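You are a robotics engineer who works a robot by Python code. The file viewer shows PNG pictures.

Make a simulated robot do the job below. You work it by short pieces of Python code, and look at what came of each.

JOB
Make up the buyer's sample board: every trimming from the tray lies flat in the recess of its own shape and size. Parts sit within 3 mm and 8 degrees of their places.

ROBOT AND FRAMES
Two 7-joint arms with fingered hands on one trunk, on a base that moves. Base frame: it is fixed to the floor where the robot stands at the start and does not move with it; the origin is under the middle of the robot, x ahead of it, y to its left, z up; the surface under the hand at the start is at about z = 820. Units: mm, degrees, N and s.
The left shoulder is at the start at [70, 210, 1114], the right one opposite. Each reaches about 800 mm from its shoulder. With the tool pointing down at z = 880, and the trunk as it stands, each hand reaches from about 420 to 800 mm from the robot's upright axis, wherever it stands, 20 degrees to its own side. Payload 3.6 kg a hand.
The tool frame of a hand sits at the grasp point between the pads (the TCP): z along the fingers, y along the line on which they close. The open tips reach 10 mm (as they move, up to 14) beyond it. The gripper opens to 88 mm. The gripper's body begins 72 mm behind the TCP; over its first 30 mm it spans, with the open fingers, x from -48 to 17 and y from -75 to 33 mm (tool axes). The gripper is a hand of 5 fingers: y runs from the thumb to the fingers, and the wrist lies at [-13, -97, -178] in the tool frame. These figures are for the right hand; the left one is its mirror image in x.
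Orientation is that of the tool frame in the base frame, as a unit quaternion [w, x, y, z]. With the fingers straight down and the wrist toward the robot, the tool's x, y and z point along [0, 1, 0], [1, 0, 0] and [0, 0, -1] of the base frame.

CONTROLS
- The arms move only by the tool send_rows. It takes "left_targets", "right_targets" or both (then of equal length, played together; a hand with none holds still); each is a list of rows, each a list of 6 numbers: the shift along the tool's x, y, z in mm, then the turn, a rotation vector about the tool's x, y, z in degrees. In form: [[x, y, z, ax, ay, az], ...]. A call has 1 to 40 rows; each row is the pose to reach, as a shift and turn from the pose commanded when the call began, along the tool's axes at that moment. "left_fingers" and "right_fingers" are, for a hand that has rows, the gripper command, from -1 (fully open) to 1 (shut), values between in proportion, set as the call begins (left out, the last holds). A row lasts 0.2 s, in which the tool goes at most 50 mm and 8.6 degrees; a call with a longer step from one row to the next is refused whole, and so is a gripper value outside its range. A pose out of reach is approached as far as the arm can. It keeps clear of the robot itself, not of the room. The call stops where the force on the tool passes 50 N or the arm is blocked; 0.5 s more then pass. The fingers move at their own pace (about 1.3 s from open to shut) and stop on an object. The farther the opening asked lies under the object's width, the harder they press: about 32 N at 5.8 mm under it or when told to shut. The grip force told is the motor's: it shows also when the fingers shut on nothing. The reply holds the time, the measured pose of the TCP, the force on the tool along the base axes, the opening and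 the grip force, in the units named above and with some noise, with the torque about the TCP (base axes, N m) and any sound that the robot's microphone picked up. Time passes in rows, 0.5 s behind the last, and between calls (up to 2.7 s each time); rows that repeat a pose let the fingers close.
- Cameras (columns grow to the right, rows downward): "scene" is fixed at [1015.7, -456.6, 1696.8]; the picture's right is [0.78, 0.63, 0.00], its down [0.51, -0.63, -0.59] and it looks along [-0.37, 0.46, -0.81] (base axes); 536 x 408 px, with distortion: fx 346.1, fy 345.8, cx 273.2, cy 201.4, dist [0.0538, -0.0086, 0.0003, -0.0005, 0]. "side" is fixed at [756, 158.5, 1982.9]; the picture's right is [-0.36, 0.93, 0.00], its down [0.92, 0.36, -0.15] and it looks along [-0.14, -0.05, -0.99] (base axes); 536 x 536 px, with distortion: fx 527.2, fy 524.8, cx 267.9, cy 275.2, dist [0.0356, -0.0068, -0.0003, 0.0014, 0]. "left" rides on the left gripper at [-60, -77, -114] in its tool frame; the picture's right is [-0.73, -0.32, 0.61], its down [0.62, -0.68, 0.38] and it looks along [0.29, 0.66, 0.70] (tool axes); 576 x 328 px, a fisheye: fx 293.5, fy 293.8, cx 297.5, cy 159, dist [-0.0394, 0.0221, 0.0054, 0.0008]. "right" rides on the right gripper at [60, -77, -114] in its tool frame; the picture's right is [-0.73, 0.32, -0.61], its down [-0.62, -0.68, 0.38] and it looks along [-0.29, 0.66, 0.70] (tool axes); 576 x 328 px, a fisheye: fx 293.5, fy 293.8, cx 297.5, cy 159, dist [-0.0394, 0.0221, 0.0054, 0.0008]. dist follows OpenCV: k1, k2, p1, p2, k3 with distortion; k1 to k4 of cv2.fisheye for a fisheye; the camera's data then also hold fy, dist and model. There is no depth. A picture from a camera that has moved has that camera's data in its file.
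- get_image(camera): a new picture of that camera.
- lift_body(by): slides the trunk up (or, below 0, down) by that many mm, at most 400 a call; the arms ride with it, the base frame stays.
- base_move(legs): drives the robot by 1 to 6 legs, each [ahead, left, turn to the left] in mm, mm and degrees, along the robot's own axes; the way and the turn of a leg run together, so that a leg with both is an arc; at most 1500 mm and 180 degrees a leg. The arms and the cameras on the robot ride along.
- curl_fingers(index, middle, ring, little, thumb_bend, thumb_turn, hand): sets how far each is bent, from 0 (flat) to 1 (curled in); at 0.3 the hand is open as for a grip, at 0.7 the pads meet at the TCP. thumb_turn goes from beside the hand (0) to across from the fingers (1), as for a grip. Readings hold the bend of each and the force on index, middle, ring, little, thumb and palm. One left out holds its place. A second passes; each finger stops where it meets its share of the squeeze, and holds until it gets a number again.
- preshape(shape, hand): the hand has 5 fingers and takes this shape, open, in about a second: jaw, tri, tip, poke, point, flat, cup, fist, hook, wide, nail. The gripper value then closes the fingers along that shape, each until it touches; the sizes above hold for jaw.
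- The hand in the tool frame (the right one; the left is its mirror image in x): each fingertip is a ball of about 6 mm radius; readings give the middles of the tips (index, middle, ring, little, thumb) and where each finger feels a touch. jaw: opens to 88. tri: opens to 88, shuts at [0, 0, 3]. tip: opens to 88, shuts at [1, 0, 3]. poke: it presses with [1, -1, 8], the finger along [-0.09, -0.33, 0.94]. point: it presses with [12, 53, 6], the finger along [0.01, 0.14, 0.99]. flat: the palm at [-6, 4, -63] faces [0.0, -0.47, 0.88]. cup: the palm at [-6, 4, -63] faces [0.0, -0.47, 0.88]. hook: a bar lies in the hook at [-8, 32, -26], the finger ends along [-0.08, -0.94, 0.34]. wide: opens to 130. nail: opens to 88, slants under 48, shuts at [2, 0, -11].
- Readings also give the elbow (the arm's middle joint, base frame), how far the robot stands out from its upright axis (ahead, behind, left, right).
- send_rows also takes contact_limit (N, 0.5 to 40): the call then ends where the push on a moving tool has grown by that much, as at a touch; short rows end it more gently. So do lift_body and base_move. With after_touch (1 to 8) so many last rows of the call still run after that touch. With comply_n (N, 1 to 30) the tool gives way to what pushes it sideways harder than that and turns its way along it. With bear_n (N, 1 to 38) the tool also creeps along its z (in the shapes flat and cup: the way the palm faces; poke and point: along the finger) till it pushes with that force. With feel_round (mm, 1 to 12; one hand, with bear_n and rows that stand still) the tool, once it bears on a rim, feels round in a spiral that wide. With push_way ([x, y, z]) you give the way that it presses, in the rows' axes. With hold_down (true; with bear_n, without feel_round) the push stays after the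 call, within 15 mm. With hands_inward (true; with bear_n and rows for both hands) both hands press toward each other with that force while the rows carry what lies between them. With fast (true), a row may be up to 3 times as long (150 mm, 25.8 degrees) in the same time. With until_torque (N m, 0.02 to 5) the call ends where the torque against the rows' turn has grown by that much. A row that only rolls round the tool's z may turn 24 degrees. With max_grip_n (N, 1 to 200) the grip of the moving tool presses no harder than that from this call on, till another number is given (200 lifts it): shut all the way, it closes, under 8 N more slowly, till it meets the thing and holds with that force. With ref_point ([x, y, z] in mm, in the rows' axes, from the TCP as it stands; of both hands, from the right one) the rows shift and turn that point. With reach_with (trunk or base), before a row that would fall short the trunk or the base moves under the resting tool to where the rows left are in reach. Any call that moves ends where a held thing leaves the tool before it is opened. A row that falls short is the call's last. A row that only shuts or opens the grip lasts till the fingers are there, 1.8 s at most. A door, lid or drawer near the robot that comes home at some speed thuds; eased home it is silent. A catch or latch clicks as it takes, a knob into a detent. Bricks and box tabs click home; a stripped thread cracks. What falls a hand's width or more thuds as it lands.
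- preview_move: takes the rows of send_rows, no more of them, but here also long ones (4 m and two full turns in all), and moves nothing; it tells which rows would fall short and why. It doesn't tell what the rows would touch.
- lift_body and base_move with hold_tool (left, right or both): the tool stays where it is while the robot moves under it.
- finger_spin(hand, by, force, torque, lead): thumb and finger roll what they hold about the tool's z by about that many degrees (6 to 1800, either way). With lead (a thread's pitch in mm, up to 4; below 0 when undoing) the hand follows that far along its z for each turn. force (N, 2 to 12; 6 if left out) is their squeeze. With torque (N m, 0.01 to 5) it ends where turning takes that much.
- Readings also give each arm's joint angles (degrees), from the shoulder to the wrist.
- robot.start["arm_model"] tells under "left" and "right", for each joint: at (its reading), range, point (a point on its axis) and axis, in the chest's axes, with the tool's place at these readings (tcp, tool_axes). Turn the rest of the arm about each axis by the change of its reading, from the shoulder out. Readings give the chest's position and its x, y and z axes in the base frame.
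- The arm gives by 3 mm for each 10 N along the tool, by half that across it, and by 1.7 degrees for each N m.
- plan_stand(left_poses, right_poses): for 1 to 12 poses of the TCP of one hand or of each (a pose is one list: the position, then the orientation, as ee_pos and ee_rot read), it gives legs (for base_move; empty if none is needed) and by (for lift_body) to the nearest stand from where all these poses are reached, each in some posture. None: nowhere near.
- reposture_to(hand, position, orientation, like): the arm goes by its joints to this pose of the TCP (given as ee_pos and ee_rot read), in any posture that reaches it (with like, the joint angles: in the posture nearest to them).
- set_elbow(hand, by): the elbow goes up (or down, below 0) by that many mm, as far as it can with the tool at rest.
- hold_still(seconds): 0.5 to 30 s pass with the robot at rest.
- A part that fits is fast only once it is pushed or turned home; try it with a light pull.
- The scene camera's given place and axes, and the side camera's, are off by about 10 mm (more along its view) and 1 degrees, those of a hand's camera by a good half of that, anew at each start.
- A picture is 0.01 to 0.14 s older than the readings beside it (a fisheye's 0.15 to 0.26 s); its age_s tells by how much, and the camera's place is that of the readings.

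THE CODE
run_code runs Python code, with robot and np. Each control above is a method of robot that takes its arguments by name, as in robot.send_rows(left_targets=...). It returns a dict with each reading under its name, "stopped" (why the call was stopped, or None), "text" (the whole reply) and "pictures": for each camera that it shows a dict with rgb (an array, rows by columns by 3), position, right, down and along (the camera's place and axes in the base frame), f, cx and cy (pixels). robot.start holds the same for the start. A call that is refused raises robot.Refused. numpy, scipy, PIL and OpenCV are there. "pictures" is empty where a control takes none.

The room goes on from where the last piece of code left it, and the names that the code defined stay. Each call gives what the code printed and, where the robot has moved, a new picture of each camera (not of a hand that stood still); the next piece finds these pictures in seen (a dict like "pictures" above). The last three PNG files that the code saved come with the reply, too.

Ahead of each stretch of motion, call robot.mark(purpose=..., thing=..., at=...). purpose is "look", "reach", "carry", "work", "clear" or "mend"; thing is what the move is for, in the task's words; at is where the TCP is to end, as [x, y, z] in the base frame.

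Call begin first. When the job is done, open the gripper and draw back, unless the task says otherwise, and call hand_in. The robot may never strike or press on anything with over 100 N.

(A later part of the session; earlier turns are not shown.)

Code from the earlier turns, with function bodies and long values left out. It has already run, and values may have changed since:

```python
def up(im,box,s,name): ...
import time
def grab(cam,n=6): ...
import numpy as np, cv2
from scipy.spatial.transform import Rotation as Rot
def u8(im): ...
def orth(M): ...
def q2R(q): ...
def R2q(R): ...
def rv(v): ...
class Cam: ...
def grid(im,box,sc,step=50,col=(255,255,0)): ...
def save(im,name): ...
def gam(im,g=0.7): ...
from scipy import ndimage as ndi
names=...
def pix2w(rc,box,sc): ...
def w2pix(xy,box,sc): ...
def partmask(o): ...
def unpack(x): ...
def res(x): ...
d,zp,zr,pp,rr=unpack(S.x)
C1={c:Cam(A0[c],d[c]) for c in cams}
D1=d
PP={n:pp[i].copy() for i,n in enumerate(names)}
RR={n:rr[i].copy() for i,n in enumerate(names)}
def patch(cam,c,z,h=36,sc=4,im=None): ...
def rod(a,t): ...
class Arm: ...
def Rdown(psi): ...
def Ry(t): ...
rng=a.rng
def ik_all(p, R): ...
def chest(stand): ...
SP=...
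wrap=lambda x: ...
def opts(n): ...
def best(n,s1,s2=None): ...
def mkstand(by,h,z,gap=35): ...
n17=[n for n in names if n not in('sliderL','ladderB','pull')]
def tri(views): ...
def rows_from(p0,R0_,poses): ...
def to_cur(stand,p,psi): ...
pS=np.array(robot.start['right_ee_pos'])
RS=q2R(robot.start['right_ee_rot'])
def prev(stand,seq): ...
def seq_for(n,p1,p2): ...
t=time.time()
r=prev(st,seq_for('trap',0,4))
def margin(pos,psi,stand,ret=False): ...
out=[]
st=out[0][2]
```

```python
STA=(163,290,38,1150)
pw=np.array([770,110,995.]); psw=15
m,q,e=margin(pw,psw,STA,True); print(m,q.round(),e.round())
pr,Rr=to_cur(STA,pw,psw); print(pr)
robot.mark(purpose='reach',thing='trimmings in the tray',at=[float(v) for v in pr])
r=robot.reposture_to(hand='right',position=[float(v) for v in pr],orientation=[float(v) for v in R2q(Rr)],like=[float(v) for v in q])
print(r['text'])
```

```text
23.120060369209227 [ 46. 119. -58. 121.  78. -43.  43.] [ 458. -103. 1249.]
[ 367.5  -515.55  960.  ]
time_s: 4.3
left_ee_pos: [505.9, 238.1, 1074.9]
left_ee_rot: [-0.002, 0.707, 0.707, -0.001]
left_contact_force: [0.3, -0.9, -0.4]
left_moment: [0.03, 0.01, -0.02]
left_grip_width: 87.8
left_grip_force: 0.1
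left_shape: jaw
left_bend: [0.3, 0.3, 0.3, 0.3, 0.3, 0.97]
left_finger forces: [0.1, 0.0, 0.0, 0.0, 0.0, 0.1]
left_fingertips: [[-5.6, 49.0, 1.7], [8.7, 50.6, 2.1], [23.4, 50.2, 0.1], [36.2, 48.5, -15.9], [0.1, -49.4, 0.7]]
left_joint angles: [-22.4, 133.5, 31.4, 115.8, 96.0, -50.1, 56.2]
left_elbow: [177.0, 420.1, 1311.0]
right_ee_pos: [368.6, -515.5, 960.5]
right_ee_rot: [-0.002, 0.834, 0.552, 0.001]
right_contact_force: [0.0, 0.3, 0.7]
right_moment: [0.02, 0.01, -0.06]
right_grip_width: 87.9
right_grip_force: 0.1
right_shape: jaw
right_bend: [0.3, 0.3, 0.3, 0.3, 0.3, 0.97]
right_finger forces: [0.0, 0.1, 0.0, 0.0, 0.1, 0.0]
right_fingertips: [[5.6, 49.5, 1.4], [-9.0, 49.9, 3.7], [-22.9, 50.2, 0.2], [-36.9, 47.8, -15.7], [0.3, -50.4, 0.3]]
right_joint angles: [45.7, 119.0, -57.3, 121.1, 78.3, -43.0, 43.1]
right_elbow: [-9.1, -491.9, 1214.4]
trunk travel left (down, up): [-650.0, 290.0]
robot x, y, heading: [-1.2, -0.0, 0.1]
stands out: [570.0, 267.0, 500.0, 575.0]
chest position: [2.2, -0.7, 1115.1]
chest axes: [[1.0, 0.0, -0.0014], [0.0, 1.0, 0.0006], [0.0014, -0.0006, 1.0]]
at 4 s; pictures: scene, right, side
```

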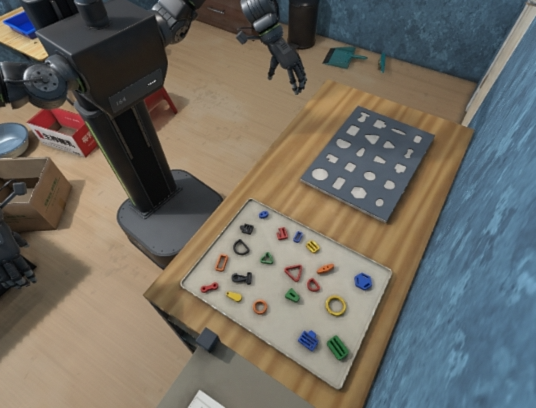

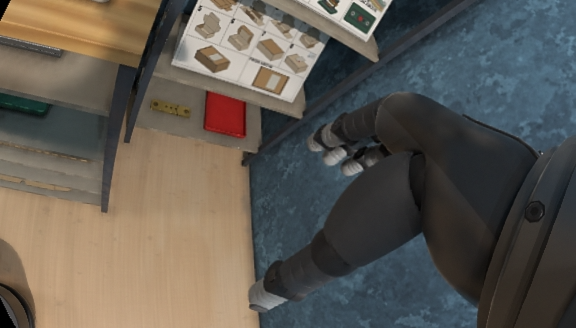

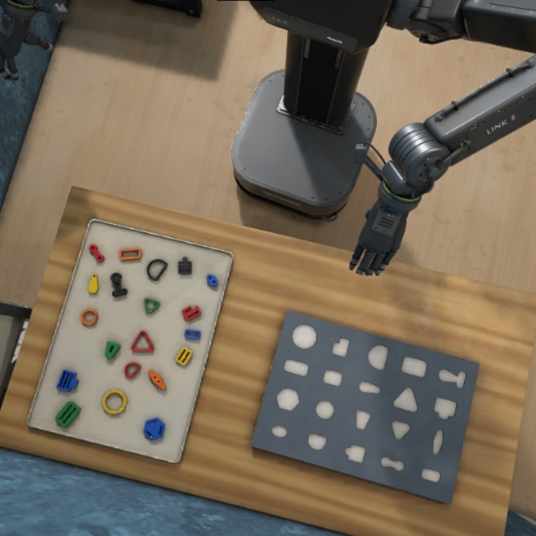

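```python
pS=np.array(r['right_ee_pos']); RS=q2R(r['right_ee_rot'])
print(seen['right']['position'],pS+RS@[60,-77,-114])
for n in n17:
    b=best(n,STA); print(n,round(b[1]),round(b[2]),prev(STA,seq_for(n,b[1],b[2]))['text'].split('\n')[0][:150])
up(gam(seen['right']['rgb']),(0,0,300,328),3,'a.png')
```

```text
[ 319.3 -432.  1073.6] [ 321.23 -430.69 1074.9 ]
hex -26 4 every row is in reach
ringL -30 60 every row is in reach
toggle -25 94 every row is in reach
dS -19 94 every row is in reach
trap 0 4 every row is in reach
triL 20 124 every row is in reach
sliderS -10 94 every row is in reach
ringS 0 30 every row is in reach
loopB 13 4 every row is in reach
ghook 49 94 every row is in reach
triS -58 64 every row is in reach
snap -53 4 right hand would fall short: row 4, 5, 6 (row 4: joint 1, 2 at its end (1 is at the shoulder); short by 110.0 mm and 8.0 degrees; another posture of t
bone -35 4 every row is in reach
rectO 25 4 every row is in reach
dL 77 94 every row is in reach
ladderK -68 4 right hand would fall short: row 5 (row 5: joint 1, 2 at its end (1 is at the shoulder); short by 37.0 mm and 0.0 degrees; another posture of the arm 
oval -35 4 every row is in reach
at 4 s; pictures: scene, side, a.png
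```

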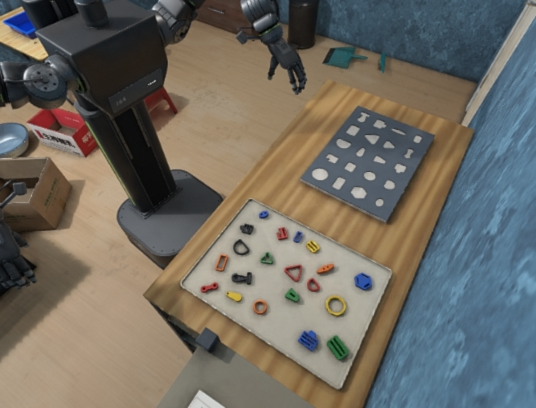

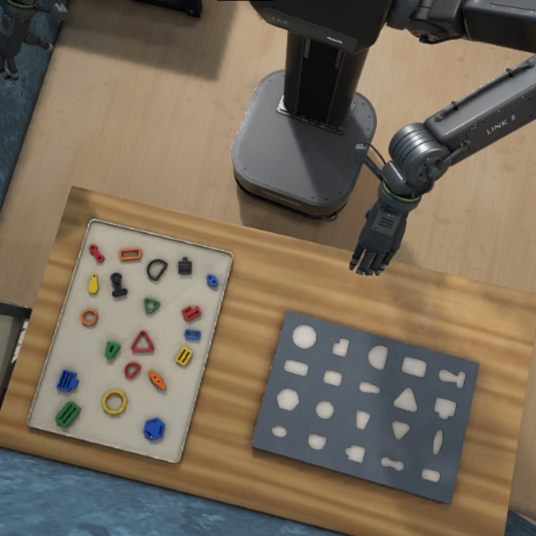

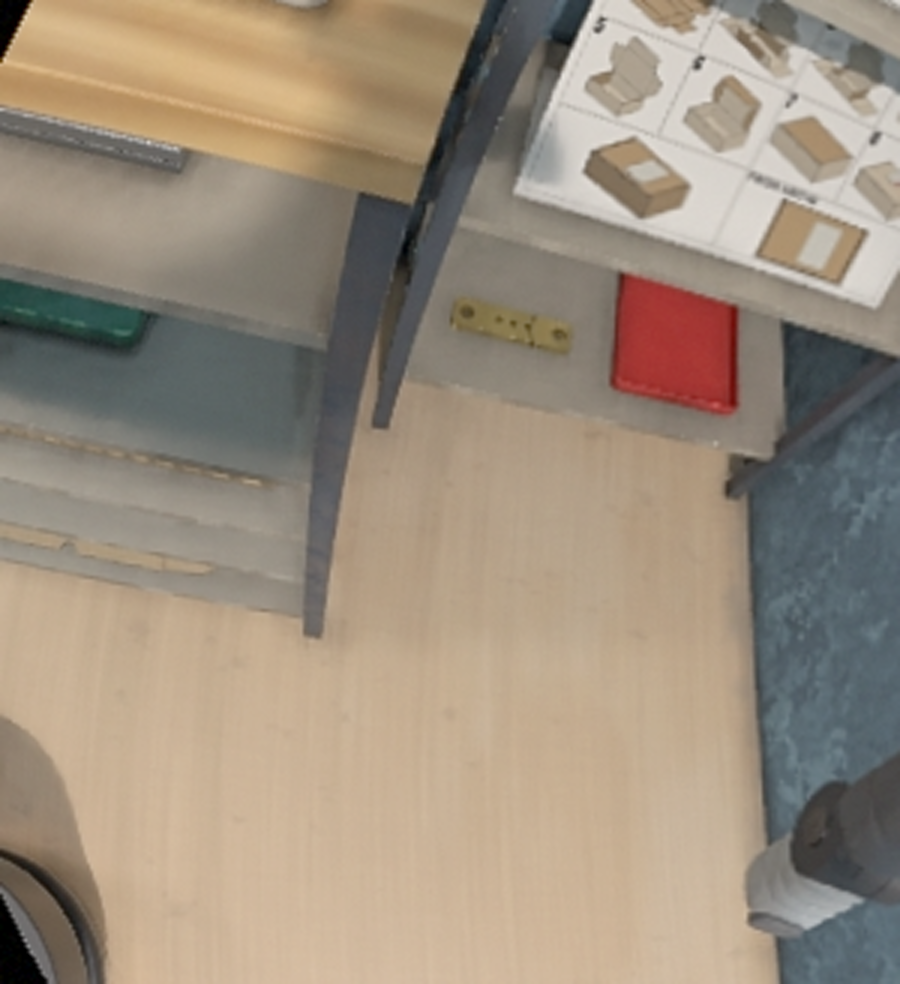

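```python
robot.mark(purpose='reach',thing='trimmings in the tray',at=[770.,110.,995.])
r=robot.lift_body(by=35)
d_=rv([0,0,-38.1])@np.array([163+1.2,290,0])
r=robot.base_move(legs=[[0,0,38],[float(d_[0]),float(d_[1]),0]])
print(r['text'])
```

```text
time_s: 9.8
left_ee_pos: [412.9, 796.1, 1109.6]
left_ee_rot: [-0.002, 0.434, 0.901, -0.002]
left_contact_force: [1.0, 0.3, 0.2]
left_moment: [0.01, 0.02, 0.01]
left_grip_width: 87.8
left_grip_force: 0.0
left_shape: jaw
left_bend: [0.3, 0.3, 0.3, 0.3, 0.3, 0.97]
left_finger forces: [0.0, 0.0, 0.0, 0.0, 0.0, 0.0]
left_fingertips: [[-5.6, 49.0, 1.7], [8.7, 50.6, 2.1], [23.4, 50.2, 0.1], [36.2, 48.5, -15.9], [0.1, -49.4, 0.7]]
left_joint angles: [-22.6, 133.5, 31.7, 115.5, 96.1, -50.4, 56.0]
left_elbow: [40.4, 735.2, 1346.7]
right_ee_pos: [774.6, 119.9, 993.4]
right_ee_rot: [-0.003, 0.605, 0.796, 0.0]
right_contact_force: [0.0, 0.9, 0.1]
right_moment: [0.0, -0.02, 0.01]
right_grip_width: 87.9
right_grip_force: 0.0
right_shape: jaw
right_bend: [0.3, 0.3, 0.3, 0.3, 0.3, 0.97]
right_finger forces: [0.0, 0.0, 0.1, 0.1, 0.0, 0.0]
right_fingertips: [[5.6, 49.5, 1.4], [-9.0, 49.9, 3.7], [-22.9, 50.2, 0.2], [-36.9, 47.8, -15.7], [0.3, -50.4, 0.3]]
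right_joint angles: [45.4, 119.1, -57.1, 120.9, 78.6, -42.8, 42.9]
right_elbow: [464.4, -94.5, 1251.6]
trunk travel left (down, up): [-685.0, 255.0]
robot x, y, heading: [160.9, 291.0, 38.6]
stands out: [572.0, 267.0, 500.0, 576.0]
chest position: [165.6, 294.8, 1148.6]
chest axes: [[0.782, 0.6233, -0.0025], [-0.6233, 0.782, 0.0007], [0.0024, 0.0011, 1.0]]
at 10 s; pictures: scene, right, left, side
```

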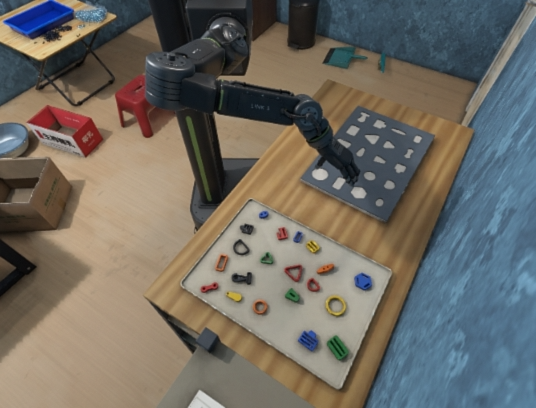

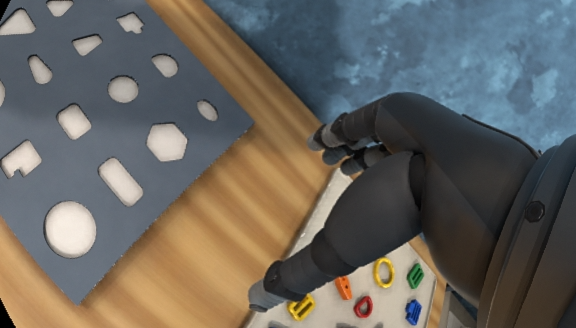

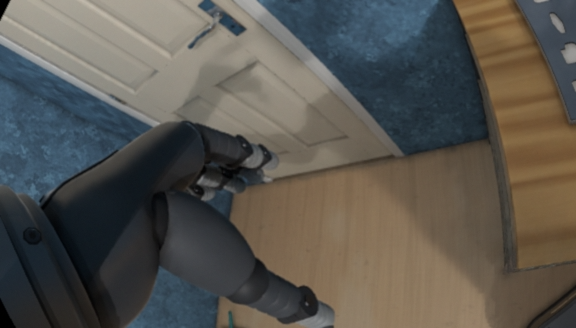

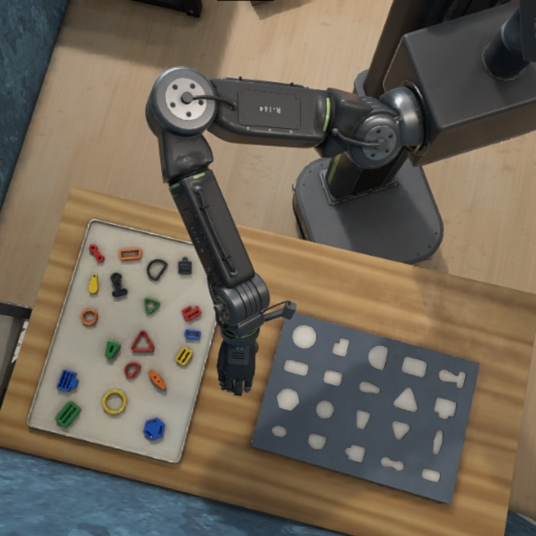

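```python
V=[]  # stored right-hand views
LAST={'r':r}
def look(tag,n=2):
    g=grab('right',n); g['tag']=tag; g['read']={k:v for k,v in LAST['r'].items() if k.startswith('right') or k.startswith('chest')}; V.append(g); return g
g=look('stand',4); print(g['position'],g['along'])
robot.mark(purpose='reach',thing='blue loop',at=[770.,-13.,860.])
r=robot.preshape(shape='nail',hand='right'); LAST['r']=r
for k in ['right_ee_pos','right_ee_rot','right_fingertips','right_grip_width','right_bend']: print(k,r[k])
g=look('nail_open',4); print(g['position'],g['along'])
for i in range(4):
    r=robot.hold_still(seconds=0.5); p=robot.get_image(camera='right')['pictures']['right']
    print(r['right_ee_pos'],r['right_ee_rot'],r['right_fingertips'][0],r['right_joint angles'],p['position'],p['along'],np.array(r['right_ee_pos'])+q2R(r['right_ee_rot'])@[60,-77,-114])
up(u8(V[0]['rgb']),(0,0,300,328),3.5,'a.png')
up(gam(V[1]['rgb']),(150,40,576,328),3,'b.png')
```

```text
[ 682.7  156.6 1108.7] [ 0.71 -0.1  -0.7 ]
right_ee_pos [773.0, 119.3, 994.3]
right_ee_rot [-0.002, 0.605, 0.796, 0.001]
right_fingertips [[1.4, 48.7, 1.7], [-7.4, -3.2, -37.9], [-21.6, -6.4, -41.9], [-31.5, -6.9, -46.3], [0.3, -50.4, 0.3]]
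right_grip_width 87.8
right_bend [0.3, 0.92, 0.92, 0.92, 0.33, 0.97]
[ 683.5  154.8 1107.5] [ 0.71 -0.1  -0.7 ]
[773.1, 119.4, 994.2] [-0.002, 0.605, 0.796, 0.001] [-0.1, 48.2, 1.4] [45.5, 119.1, -57.2, 121.0, 78.6, -42.8, 42.9] [ 683.6  154.9 1107.4] [ 0.71 -0.1  -0.7 ] [ 683.07  156.14 1108.53]
[773.2, 119.4, 994.2] [-0.002, 0.605, 0.796, 0.001] [-0.1, 48.2, 1.4] [45.5, 119.1, -57.1, 121.0, 78.6, -42.8, 42.9] [ 683.6  154.9 1107.4] [ 0.71 -0.1  -0.7 ] [ 683.17  156.14 1108.53]
[773.2, 119.4, 994.2] [-0.002, 0.605, 0.796, 0.001] [-0.1, 48.2, 1.4] [45.5, 119.1, -57.1, 121.0, 78.6, -42.8, 42.9] [ 683.6  154.9 1107.4] [ 0.71 -0.1  -0.7 ] [ 683.17  156.14 1108.53]
[773.2, 119.4, 994.2] [-0.002, 0.605, 0.796, 0.001] [-0.1, 48.2, 1.4] [45.5, 119.1, -57.1, 121.0, 78.6, -42.8, 42.9] [ 683.6  154.9 1107.4] [ 0.71 -0.1  -0.7 ] [ 683.17  156.14 1108.53]
at 13 s; pictures: scene, side, a.png, b.png
```

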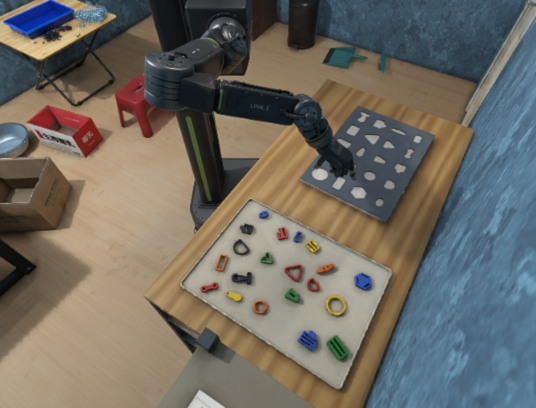

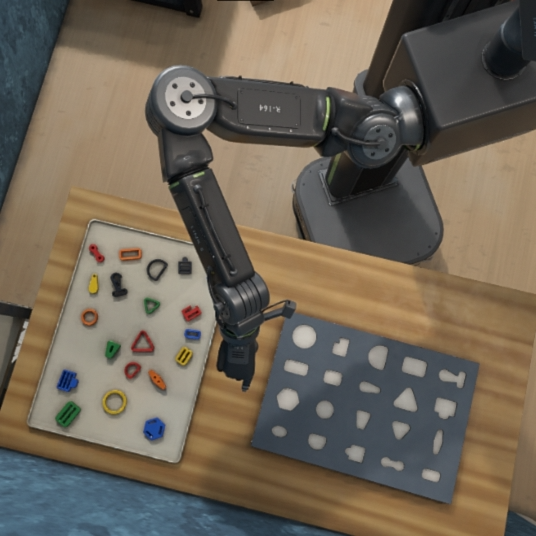

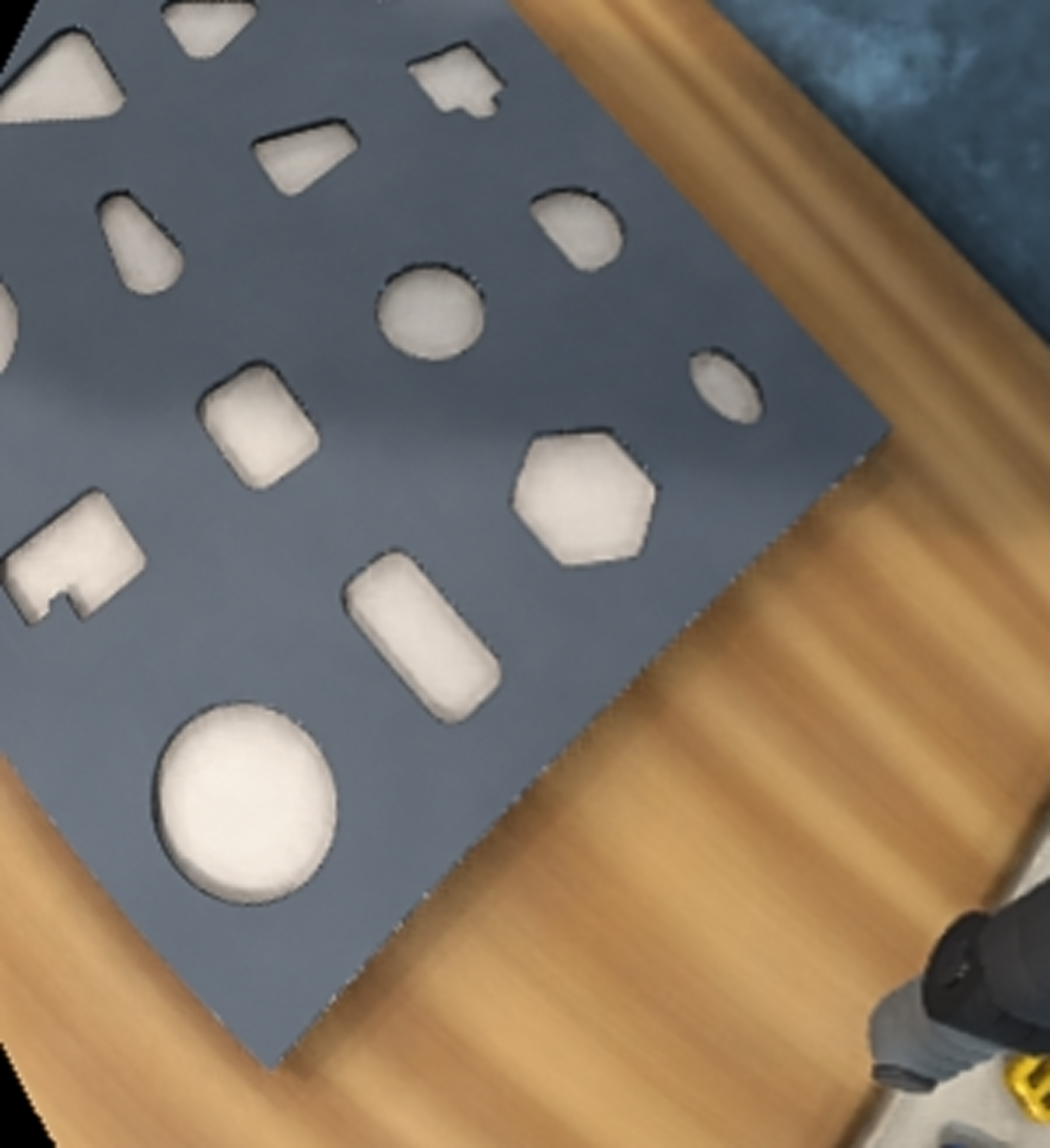

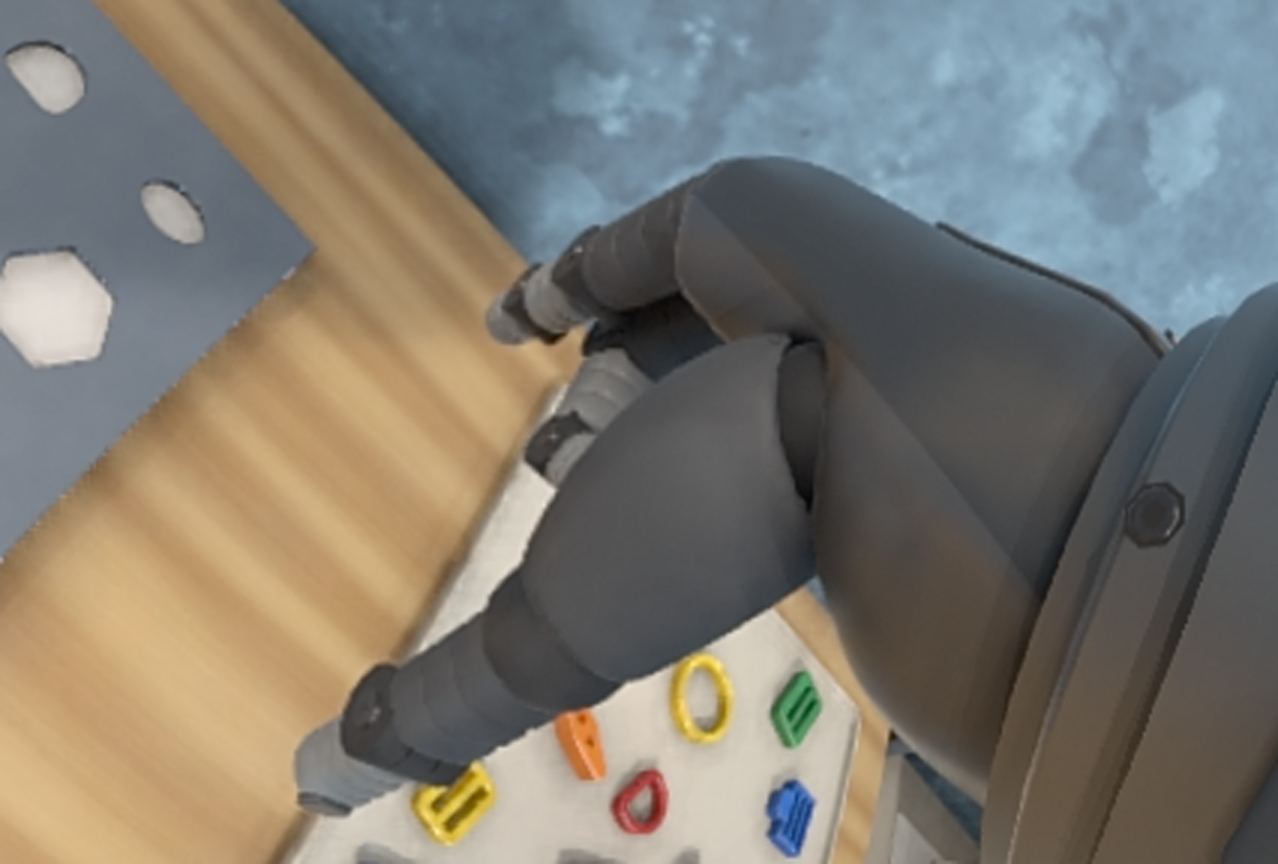

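```python
def rec_blobs(im):
    m=(im[...,0]>125)&(im[...,2]>0.85*im[...,0]); lab,n=ndi.label(m); o=[]
    for i in range(1,n+1):
        mm=lab==i
        if 150<mm.sum()<5000:
            d=ndi.binary_dilation(mm,iterations=2); w=np.clip((im[...,0]-105)/40,0,1)*d; c=ndi.center_of_mass(w); o.append((c[1],c[0]))
    return np.array(o)
g2=grab('right',3)
b0=rec_blobs(V[0]['rgb']); b1=rec_blobs(V[1]['rgb']); b2=rec_blobs(g2['rgb'])
c0=Cam(V[0]); c1=Cam(V[1])
for u in b0:
    if u[0]>250 or u[1]<15 or u[0]<15: continue
    j=np.linalg.norm(b1-u,axis=1).argmin(); k=np.linalg.norm(b2-u,axis=1).argmin()
    print(u,b1[j]-u,b2[k]-u,c1.proj(c0.hit(u,827))-u)
np.set_printoptions(precision=4)
for g in (V[0],V[1],g2): print(g['position'],g['right'],g['down'],g['along'],g['age_s'])
np.set_printoptions(precision=2)
```

```text
[17.68 24.46] [0.06 0.17] [0.02 0.24] [-1.38 -1.13]
[130.53  23.47] [0.18 0.21] [0.23 0.26] [-1.21 -1.06]
[86.37 44.63] [0.44 0.62] [0.45 0.75] [-1.36 -1.15]
[165.64  65.59] [0.2  0.32] [0.14 0.38] [-1.28 -1.15]
[39.75 71.  ] [0.12 0.31] [0.16 0.42] [-1.54 -1.23]
[123.04  89.87] [0.08 0.34] [0.11 0.48] [-1.48 -1.22]
[206.89 110.75] [0.07 0.26] [0.06 0.37] [-1.27 -1.14]
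[ 73.88 122.34] [0.18 0.42] [0.17 0.47] [-1.71 -1.26]
[166.49 142.23] [0.3  0.44] [0.3  0.47] [-1.52 -1.17]
[ 21.32 159.48] [0.23 0.41] [0.21 0.39] [-1.96 -1.26]
[120.47 181.65] [0.23 0.5 ] [0.19 0.5 ] [-1.81 -1.14]
[ 70.42 228.87] [0.23 0.54] [0.19 0.54] [-2.11 -1.03]
[ 682.7  156.6 1108.7] [ 0.508  -0.6145  0.6037] [-0.491  -0.7824 -0.3831] [ 0.7077 -0.1018 -0.6992] 0.162
[ 683.5  154.8 1107.5] [ 0.5069 -0.6149  0.604 ] [-0.491  -0.7819 -0.384 ] [ 0.7085 -0.1019 -0.6983] 0.159
[ 683.6  154.9 1107.4] [ 0.5072 -0.6148  0.6039] [-0.491  -0.782  -0.3839] [ 0.7083 -0.1018 -0.6985] 0.161
at 13 s; pictures: none, as the robot has not moved
```

```python
cV=Cam(V[1],D1['right'])
def patchR(cam,c,z,ang,h=32,sc=4,im=None):
    # picture: ref axis (ang) points right, seen from above
    t=(np.arange(int(2*h*sc))+.5)/sc-h; U,Vv=np.meshgrid(t,-t); ca,sa=np.cos(np.radians(ang)),np.sin(np.radians(ang))
    X=np.stack([c[0]+ca*U-sa*Vv,c[1]+sa*U+ca*Vv,np.full_like(U,z)],-1); uv=cam.proj(X).astype(np.float32)
    return cv2.remap((cam.im if im is None else im).astype(np.float32),uv[...,0],uv[...,1],cv2.INTER_CUBIC)
def ticks(p,h=32,sc=4):
    p=u8(p).copy()
    for t in range(-30,31,10):
        for s_ in range(-30,31,10): cv2.circle(p,(int((t+h)*sc),int((s_+h)*sc)),1,(255,0,255),-1)
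    return p
for part,fn in [(names[:7],'a.png'),(names[7:14],'b.png'),(names[14:],'c.png')]:
    rows=[np.hstack([ticks(patchR(cam,D[n],z,SP[n][k],sc=3),sc=3) for n in part]) for cam,D,z,k in [(C1['side'],RR,zr,1),(cV,RR,zr,1),(C1['side'],PP,zp+2,0),(C1['right'],PP,zp+1,0),(C1['scene'],PP,zp+1,0)]]
    save(np.vstack(rows),fn)
```

```text
at 13 s; pictures: a.png, b.png, c.png
```

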